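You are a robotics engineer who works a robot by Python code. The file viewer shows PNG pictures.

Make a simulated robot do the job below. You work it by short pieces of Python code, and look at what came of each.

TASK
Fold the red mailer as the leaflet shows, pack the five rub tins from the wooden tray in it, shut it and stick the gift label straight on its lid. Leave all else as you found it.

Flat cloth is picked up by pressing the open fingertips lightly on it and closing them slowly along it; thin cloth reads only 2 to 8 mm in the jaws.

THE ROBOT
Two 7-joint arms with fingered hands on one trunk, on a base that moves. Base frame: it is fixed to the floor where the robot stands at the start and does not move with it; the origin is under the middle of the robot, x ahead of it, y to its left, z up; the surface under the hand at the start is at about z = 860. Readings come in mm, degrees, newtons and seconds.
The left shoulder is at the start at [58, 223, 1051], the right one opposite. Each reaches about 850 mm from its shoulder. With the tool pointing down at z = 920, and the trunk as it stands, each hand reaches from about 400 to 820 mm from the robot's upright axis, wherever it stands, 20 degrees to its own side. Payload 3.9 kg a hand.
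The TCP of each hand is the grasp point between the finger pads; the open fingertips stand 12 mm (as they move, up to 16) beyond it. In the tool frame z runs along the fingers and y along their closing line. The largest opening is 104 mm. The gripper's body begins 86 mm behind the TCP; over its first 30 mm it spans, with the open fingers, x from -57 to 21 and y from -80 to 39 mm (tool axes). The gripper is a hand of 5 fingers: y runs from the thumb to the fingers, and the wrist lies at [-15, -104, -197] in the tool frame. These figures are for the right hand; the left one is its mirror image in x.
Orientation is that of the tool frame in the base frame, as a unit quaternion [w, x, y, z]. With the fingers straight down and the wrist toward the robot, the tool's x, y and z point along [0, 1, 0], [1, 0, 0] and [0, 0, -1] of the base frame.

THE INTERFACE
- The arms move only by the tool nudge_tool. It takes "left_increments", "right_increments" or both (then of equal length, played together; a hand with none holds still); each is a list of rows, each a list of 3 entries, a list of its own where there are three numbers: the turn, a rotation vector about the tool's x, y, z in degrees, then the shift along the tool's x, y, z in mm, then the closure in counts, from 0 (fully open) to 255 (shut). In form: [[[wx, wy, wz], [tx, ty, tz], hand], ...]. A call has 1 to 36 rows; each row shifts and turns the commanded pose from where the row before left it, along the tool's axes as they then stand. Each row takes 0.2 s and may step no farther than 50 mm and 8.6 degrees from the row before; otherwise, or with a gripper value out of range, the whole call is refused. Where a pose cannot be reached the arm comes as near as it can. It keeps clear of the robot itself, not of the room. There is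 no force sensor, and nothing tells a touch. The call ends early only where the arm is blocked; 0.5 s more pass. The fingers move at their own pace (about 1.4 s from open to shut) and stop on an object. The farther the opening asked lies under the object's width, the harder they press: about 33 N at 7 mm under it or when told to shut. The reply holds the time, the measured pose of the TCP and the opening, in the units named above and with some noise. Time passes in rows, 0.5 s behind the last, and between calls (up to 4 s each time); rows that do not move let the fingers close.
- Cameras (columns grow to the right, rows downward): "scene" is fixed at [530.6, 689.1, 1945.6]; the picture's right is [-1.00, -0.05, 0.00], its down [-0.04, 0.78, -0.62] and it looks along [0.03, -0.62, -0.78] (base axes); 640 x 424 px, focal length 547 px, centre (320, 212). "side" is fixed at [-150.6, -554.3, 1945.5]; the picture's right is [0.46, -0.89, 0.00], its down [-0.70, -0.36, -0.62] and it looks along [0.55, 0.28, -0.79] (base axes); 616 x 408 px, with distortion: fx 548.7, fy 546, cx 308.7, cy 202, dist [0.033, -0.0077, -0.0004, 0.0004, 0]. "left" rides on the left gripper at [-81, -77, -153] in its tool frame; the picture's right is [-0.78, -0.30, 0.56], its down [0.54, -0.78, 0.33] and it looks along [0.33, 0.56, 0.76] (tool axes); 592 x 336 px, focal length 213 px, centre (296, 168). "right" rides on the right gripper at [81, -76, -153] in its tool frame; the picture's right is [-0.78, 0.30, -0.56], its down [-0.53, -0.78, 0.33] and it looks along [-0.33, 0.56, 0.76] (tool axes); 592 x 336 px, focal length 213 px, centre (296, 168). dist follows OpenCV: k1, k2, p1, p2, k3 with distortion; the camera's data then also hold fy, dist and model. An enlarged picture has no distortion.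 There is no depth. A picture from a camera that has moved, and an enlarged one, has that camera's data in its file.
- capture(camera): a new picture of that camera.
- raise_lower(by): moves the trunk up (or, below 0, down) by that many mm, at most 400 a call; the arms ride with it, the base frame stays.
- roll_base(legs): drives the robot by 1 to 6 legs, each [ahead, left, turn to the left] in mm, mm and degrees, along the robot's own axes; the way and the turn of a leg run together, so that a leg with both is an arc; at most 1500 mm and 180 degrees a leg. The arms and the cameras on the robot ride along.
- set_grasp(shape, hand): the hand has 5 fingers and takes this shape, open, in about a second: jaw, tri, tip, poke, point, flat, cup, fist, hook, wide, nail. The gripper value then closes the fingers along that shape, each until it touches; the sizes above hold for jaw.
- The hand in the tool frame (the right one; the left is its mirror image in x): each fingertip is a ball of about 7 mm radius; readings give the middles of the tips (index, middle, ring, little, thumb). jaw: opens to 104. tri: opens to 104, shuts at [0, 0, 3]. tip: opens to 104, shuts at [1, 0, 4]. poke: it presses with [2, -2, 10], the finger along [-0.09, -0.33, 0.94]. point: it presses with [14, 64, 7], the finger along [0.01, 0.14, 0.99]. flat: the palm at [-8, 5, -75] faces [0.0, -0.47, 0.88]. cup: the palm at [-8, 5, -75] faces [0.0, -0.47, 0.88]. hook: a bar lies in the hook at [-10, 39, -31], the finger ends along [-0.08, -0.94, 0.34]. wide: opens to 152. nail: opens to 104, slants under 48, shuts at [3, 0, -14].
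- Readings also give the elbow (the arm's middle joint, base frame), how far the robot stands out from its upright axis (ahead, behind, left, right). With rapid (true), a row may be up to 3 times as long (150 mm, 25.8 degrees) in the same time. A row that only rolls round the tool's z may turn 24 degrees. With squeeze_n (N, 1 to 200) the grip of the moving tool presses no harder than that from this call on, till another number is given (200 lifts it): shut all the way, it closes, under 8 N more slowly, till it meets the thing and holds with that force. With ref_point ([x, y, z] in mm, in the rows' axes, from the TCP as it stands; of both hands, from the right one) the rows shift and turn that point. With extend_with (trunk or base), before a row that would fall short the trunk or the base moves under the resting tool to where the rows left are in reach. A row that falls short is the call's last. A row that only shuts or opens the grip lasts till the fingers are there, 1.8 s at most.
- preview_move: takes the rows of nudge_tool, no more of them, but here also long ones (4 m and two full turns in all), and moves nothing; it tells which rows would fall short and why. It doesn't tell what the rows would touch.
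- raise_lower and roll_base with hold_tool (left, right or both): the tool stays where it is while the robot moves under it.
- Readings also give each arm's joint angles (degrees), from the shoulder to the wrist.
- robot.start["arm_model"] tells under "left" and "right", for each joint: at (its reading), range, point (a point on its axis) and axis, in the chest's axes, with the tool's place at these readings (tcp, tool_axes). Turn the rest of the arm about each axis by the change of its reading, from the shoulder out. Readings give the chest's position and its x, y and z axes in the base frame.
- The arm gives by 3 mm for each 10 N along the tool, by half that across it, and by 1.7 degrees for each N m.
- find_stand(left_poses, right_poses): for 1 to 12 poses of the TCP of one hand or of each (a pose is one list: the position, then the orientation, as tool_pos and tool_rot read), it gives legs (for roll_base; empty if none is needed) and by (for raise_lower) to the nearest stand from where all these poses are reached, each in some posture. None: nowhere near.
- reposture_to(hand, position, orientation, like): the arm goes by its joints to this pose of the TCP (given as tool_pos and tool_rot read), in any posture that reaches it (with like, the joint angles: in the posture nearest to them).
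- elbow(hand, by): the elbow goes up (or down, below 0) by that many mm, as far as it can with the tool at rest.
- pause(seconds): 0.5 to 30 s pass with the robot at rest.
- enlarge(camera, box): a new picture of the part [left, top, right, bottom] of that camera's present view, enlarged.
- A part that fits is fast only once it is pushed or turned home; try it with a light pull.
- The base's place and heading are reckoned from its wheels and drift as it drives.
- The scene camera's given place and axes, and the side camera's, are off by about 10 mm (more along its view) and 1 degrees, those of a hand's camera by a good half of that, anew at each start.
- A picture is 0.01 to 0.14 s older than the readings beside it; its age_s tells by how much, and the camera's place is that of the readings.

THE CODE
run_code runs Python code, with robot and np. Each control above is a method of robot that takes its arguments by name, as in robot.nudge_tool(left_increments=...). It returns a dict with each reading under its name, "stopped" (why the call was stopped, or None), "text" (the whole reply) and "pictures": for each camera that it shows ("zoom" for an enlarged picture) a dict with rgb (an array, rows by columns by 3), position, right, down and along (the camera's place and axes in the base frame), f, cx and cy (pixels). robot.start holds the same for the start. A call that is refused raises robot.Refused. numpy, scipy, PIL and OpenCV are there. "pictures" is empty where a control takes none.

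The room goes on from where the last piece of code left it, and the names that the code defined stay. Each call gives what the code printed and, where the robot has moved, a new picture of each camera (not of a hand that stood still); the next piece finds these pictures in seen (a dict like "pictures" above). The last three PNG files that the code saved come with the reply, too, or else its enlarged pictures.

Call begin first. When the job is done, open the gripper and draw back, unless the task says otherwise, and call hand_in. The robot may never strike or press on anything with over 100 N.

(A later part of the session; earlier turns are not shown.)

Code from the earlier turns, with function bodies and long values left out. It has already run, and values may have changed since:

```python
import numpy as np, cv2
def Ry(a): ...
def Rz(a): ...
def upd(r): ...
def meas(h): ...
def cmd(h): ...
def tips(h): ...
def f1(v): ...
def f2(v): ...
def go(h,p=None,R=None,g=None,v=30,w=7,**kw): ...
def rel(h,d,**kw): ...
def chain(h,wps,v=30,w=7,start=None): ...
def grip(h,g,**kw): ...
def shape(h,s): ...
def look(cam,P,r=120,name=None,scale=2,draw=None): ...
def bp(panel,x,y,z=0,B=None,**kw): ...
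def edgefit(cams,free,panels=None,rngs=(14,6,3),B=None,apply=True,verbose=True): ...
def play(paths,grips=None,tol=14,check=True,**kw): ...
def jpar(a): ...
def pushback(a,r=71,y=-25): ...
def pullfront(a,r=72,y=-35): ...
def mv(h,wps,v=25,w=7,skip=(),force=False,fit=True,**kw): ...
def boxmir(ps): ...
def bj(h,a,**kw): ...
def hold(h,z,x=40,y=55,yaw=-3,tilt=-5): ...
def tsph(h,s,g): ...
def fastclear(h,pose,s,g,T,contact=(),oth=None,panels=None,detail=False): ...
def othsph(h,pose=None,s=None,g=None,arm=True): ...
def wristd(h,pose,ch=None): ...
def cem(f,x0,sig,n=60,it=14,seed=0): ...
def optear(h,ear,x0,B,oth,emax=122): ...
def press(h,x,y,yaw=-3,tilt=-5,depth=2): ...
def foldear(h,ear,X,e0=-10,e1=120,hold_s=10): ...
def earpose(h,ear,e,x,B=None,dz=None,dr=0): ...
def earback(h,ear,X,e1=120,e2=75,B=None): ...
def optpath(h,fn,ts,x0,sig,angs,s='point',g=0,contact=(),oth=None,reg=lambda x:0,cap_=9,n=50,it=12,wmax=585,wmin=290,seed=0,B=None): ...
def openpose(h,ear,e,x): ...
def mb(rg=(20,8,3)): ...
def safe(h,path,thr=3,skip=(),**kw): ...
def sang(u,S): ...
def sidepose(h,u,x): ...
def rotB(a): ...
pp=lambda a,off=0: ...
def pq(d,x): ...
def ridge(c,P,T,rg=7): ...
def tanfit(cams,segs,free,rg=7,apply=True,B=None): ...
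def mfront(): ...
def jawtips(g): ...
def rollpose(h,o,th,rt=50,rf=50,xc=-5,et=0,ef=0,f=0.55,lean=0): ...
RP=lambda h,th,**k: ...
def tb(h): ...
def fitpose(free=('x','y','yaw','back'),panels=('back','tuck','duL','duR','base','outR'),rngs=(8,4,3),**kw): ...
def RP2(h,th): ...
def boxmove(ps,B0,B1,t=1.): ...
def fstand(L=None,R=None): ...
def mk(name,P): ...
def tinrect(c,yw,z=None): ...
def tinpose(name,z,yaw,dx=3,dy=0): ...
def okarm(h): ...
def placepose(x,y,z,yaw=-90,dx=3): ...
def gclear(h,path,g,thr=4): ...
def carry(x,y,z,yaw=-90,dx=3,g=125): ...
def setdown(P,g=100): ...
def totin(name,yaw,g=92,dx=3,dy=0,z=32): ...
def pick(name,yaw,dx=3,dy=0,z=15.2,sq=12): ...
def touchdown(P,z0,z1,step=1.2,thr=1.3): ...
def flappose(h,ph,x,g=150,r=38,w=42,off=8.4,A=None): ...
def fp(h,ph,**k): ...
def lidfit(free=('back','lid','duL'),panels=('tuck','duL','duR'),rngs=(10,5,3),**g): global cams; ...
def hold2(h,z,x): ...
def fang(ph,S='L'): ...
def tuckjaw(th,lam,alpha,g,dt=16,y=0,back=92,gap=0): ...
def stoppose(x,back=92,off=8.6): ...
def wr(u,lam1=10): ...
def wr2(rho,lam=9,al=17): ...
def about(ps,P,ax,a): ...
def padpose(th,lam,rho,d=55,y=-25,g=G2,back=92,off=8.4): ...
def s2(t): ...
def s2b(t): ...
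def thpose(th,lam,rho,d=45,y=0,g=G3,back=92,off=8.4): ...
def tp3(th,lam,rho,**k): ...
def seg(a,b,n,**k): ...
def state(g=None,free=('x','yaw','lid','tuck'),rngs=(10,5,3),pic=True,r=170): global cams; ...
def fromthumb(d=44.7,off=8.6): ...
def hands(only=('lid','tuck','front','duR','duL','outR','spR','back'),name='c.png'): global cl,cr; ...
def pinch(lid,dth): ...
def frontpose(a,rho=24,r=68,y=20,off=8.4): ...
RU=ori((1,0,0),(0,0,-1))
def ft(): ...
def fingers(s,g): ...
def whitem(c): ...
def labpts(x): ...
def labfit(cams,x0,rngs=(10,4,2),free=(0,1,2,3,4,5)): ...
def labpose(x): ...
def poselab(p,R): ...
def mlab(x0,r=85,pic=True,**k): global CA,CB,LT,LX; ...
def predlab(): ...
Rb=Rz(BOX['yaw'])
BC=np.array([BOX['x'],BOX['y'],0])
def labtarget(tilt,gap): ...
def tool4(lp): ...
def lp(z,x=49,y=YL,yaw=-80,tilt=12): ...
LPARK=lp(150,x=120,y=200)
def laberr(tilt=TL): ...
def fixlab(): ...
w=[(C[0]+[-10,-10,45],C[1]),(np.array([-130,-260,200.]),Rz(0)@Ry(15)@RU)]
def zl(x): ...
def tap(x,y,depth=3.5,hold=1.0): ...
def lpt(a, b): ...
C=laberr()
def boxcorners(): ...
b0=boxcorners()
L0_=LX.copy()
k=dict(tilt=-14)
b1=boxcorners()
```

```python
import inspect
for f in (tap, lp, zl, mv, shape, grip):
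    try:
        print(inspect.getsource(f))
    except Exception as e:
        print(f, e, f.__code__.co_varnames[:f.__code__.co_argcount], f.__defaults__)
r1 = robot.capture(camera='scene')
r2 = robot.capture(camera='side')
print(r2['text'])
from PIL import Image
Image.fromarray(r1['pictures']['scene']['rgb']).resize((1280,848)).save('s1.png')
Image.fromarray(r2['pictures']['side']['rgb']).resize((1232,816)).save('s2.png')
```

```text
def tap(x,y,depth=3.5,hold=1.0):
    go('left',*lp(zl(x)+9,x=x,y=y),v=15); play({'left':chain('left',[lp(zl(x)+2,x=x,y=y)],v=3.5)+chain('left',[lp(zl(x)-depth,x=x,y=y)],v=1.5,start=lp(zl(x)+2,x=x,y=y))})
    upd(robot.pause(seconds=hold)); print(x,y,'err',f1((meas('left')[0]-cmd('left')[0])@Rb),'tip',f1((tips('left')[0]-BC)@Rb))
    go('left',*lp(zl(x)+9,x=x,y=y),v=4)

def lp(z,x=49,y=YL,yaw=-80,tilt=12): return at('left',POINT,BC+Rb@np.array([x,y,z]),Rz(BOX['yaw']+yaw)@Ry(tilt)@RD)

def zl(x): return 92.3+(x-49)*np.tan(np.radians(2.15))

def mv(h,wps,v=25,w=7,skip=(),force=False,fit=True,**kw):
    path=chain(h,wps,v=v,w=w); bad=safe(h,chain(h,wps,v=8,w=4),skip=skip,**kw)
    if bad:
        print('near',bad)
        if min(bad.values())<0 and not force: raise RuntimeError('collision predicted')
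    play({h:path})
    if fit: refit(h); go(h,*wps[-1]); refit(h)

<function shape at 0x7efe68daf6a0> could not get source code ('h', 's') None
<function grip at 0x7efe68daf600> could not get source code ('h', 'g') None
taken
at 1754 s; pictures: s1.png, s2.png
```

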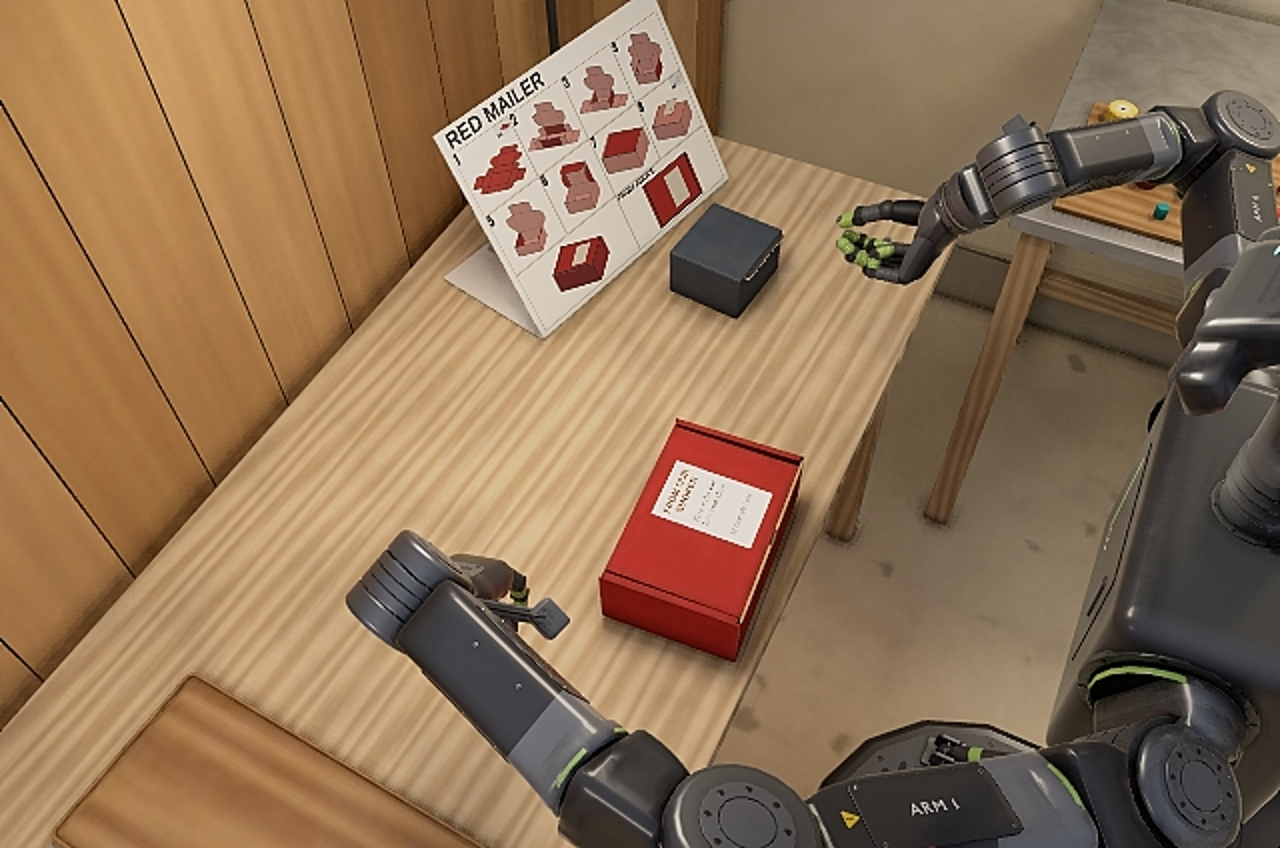

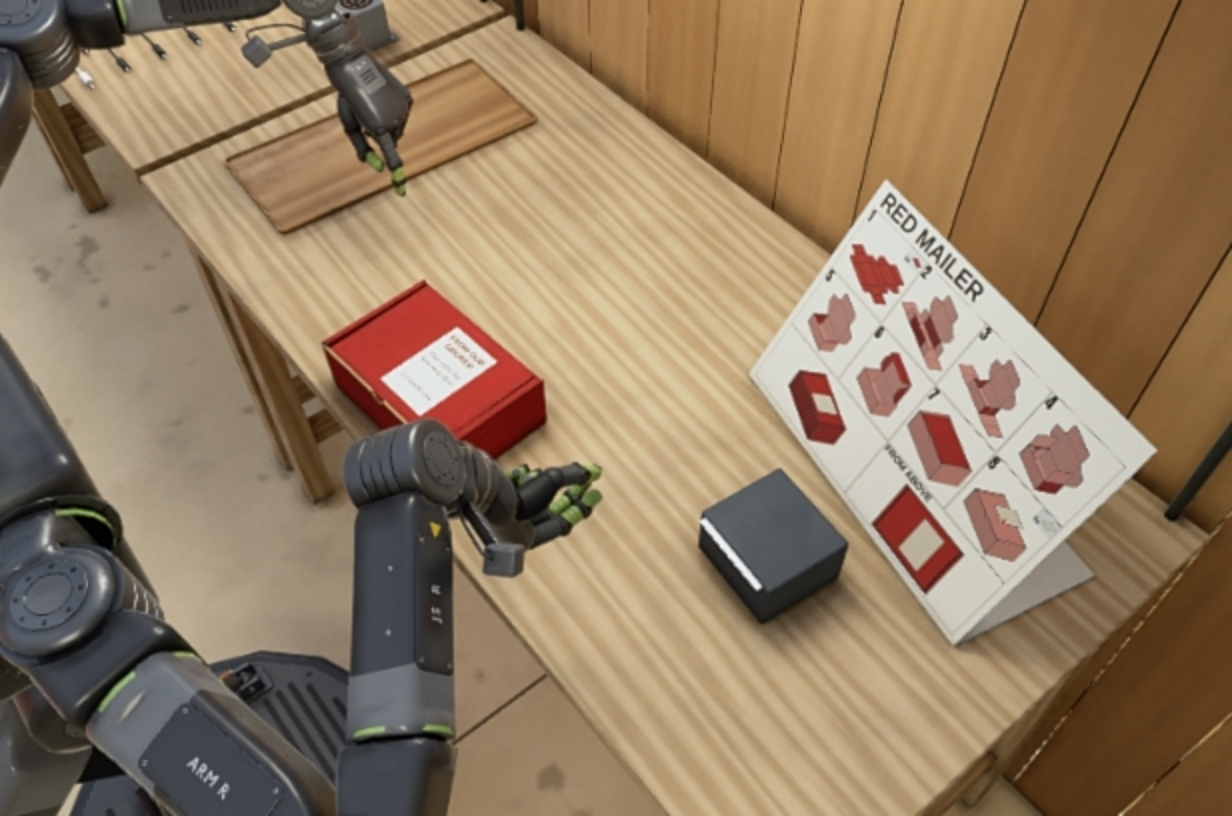

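```python
a = robot.enlarge(camera='side', box=[150,130,290,240])
b = robot.enlarge(camera='side', box=[425,205,555,310])
c = robot.enlarge(camera='scene', box=[285,200,420,340])
for n,r in (('a',a),('b',b),('c',c)):
    im=Image.fromarray(r['pictures']['zoom']['rgb']); print(im.size); im.resize((im.size[0]*3//2,im.size[1]*3//2),Image.LANCZOS).save(n+'.png')
```

```text
(616, 411)
(616, 411)
(640, 424)
at 1754 s; pictures: a.png, b.png, c.png
```

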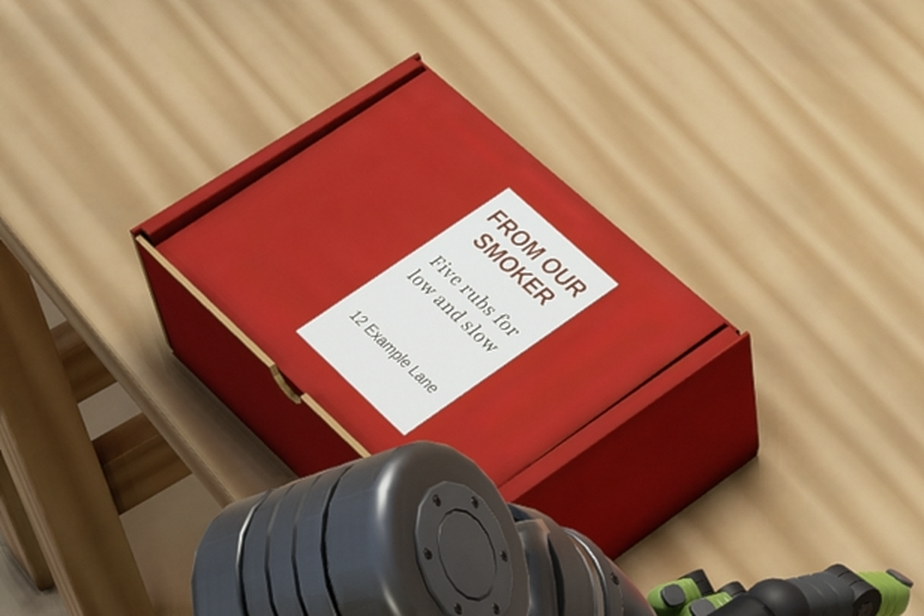

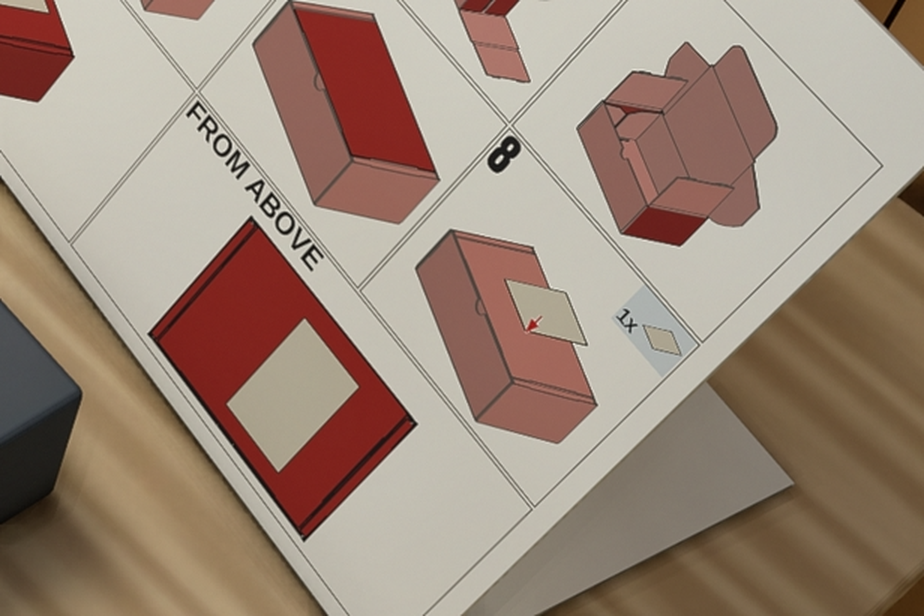

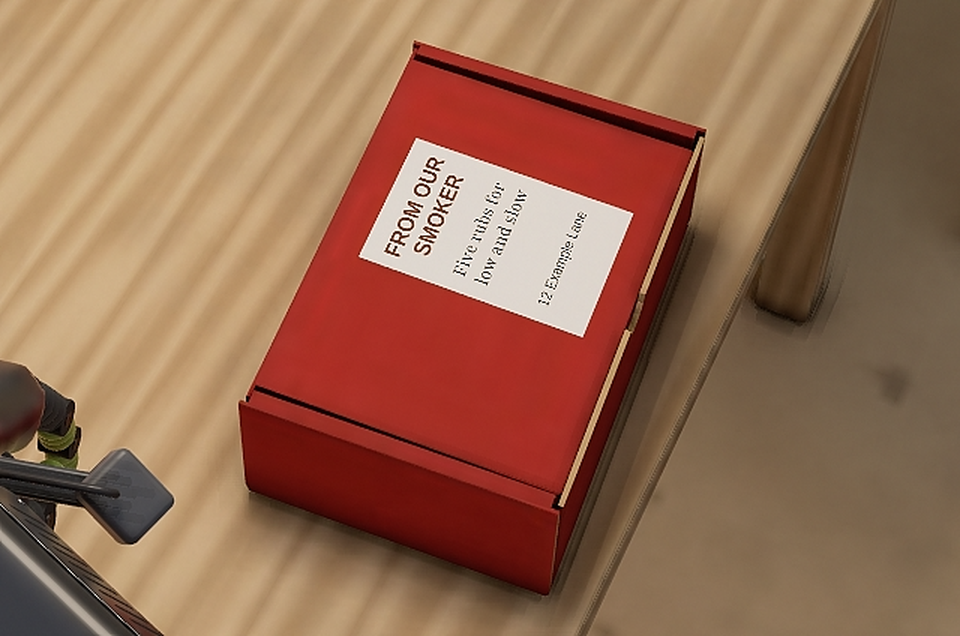

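```python
for h in ('left','right'):
    print(h, f1(meas(h)[0]))
p,R = cmd('left')[:2]
mv('left',[(p+np.array([0,20,70.]),R)],v=20)
p,R = cmd('right')[:2]
mv('right',[(p+np.array([0,-10,50.]),R)],v=20)
for h in ('left','right'):
    shape(h,'jaw'); grip(h,0,squeeze_n=33)
r=robot.pause(seconds=10); upd(r)
print(r['text'])
a = robot.enlarge(camera='side', box=[150,130,290,240])
c = robot.enlarge(camera='scene', box=[285,200,420,340])
for n,r in (('a',a),('c',c)):
    im=Image.fromarray(r['pictures']['zoom']['rgb']); im.resize((im.size[0]*3//2,im.size[1]*3//2),Image.LANCZOS).save(n+'.png')
```

```text
left [2.2, 280.4, 164.1]
right [-119.3, -329.1, 230.8]
time_s: 1770.1
left_tool_pos: [715.0, 260.3, 1094.6]
left_tool_rot: [-0.103, 0.992, -0.078, 0.009]
left_gripper_width: 98.5
left_shape: jaw
left_fingertips: [[-6.1, 59.2, 2.2], [11.1, 59.6, 3.5], [27.9, 59.3, -0.3], [43.1, 57.7, -18.5], [-0.5, -59.2, 2.1]]
left_joint angles: [120.1, 40.3, -115.5, 58.1, 132.9, -82.6, -61.1]
left_elbow: [488.8, 493.5, 1276.7]
right_tool_pos: [342.2, -273.8, 1139.8]
right_tool_rot: [0.331, -0.43, 0.668, -0.509]
right_gripper_width: 102.9
right_shape: jaw
right_fingertips: [[6.2, 53.9, 4.1], [-10.8, 59.3, 4.0], [-26.8, 59.3, -0.5], [-42.3, 54.0, -16.6], [0.3, -59.3, 2.4]]
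right_joint angles: [102.1, 79.9, -70.2, 130.6, 81.2, -86.8, -129.8]
right_elbow: [-52.3, -321.0, 1179.2]
trunk travel left (down, up): [-275.0, 116.0]
robot x, y, heading: [80.4, 214.9, -24.2]
stands out: [630.0, 379.0, 495.0, 612.0]
chest position: [66.5, 219.8, 1164.9]
chest axes: [[0.9113, -0.4089, -0.048], [0.4094, 0.9123, 0.0004], [0.0436, -0.02, 0.9988]]
at 1770 s; pictures: scene, right, left, side, a.png, c.png
```

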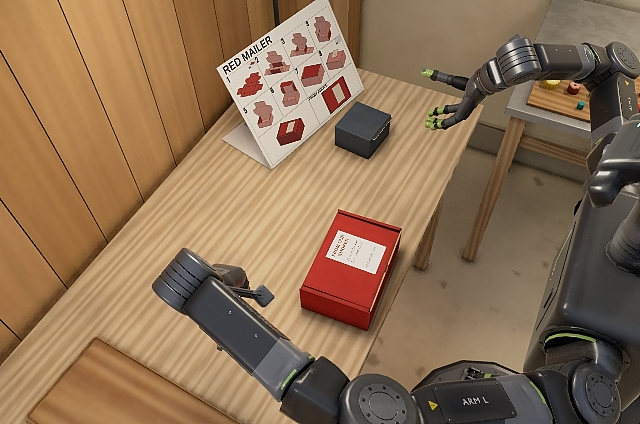

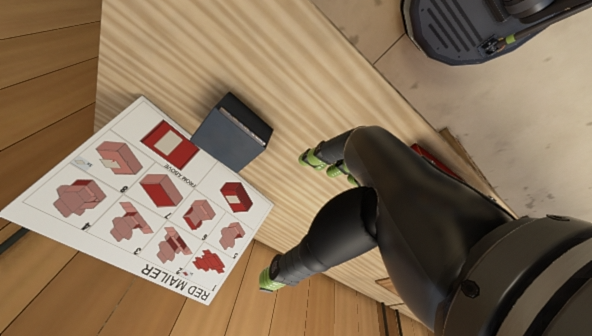

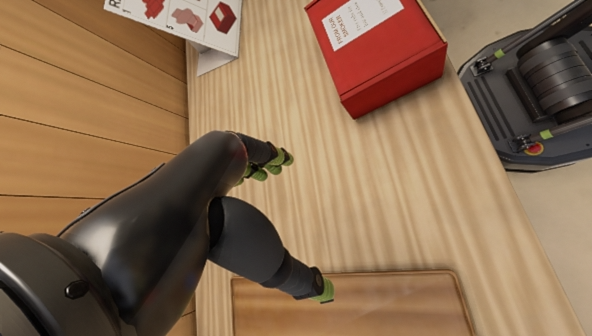

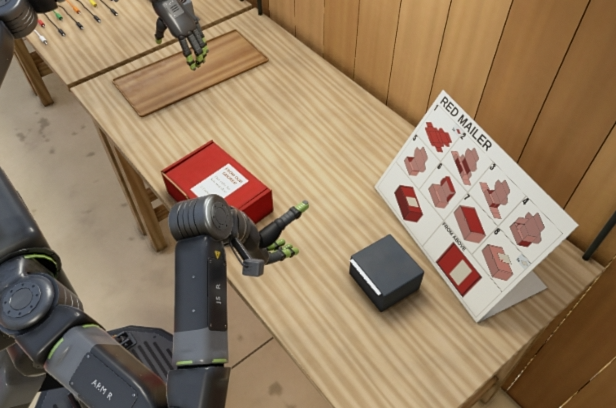

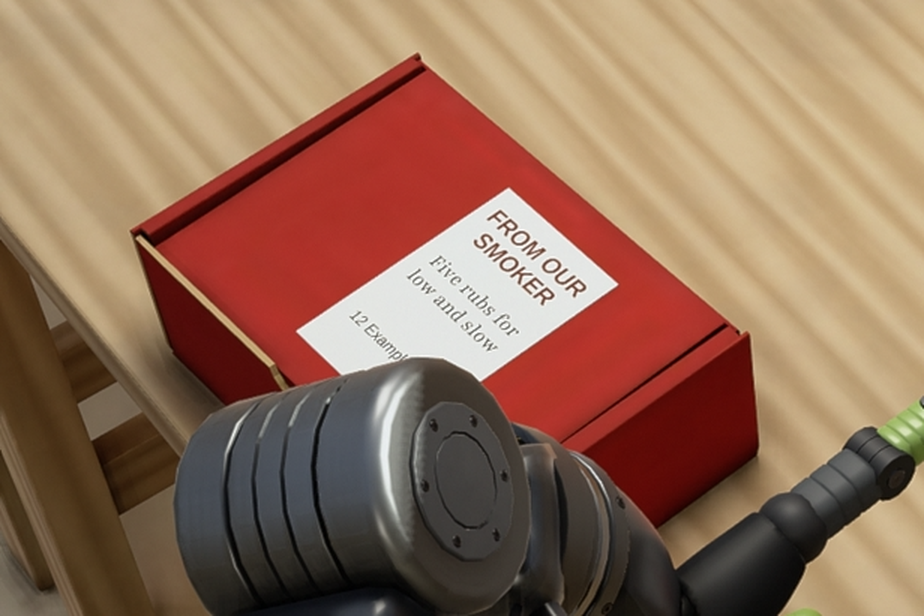

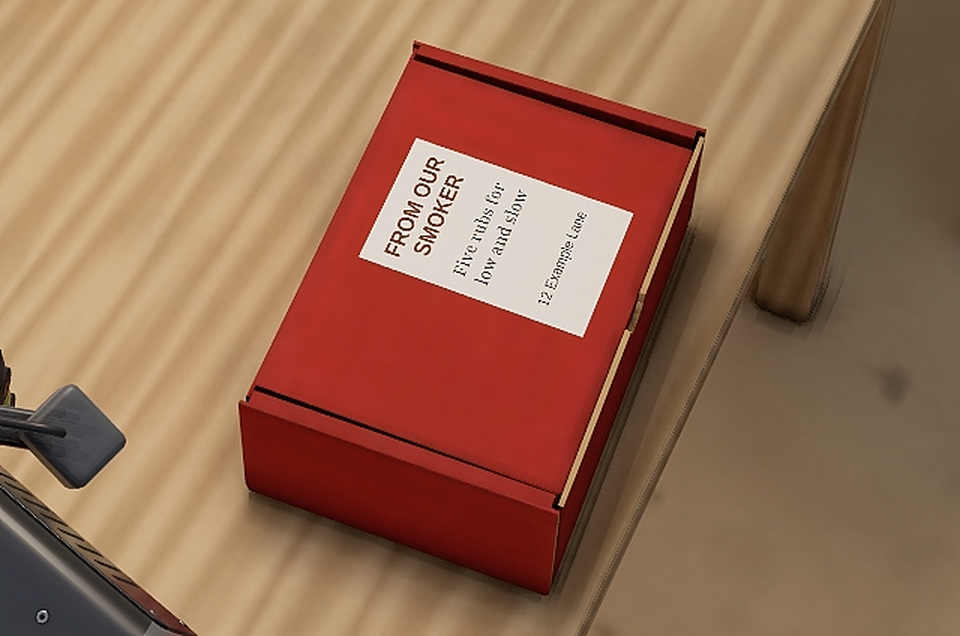

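Request:
hand_in()

```text
Handed in.
```

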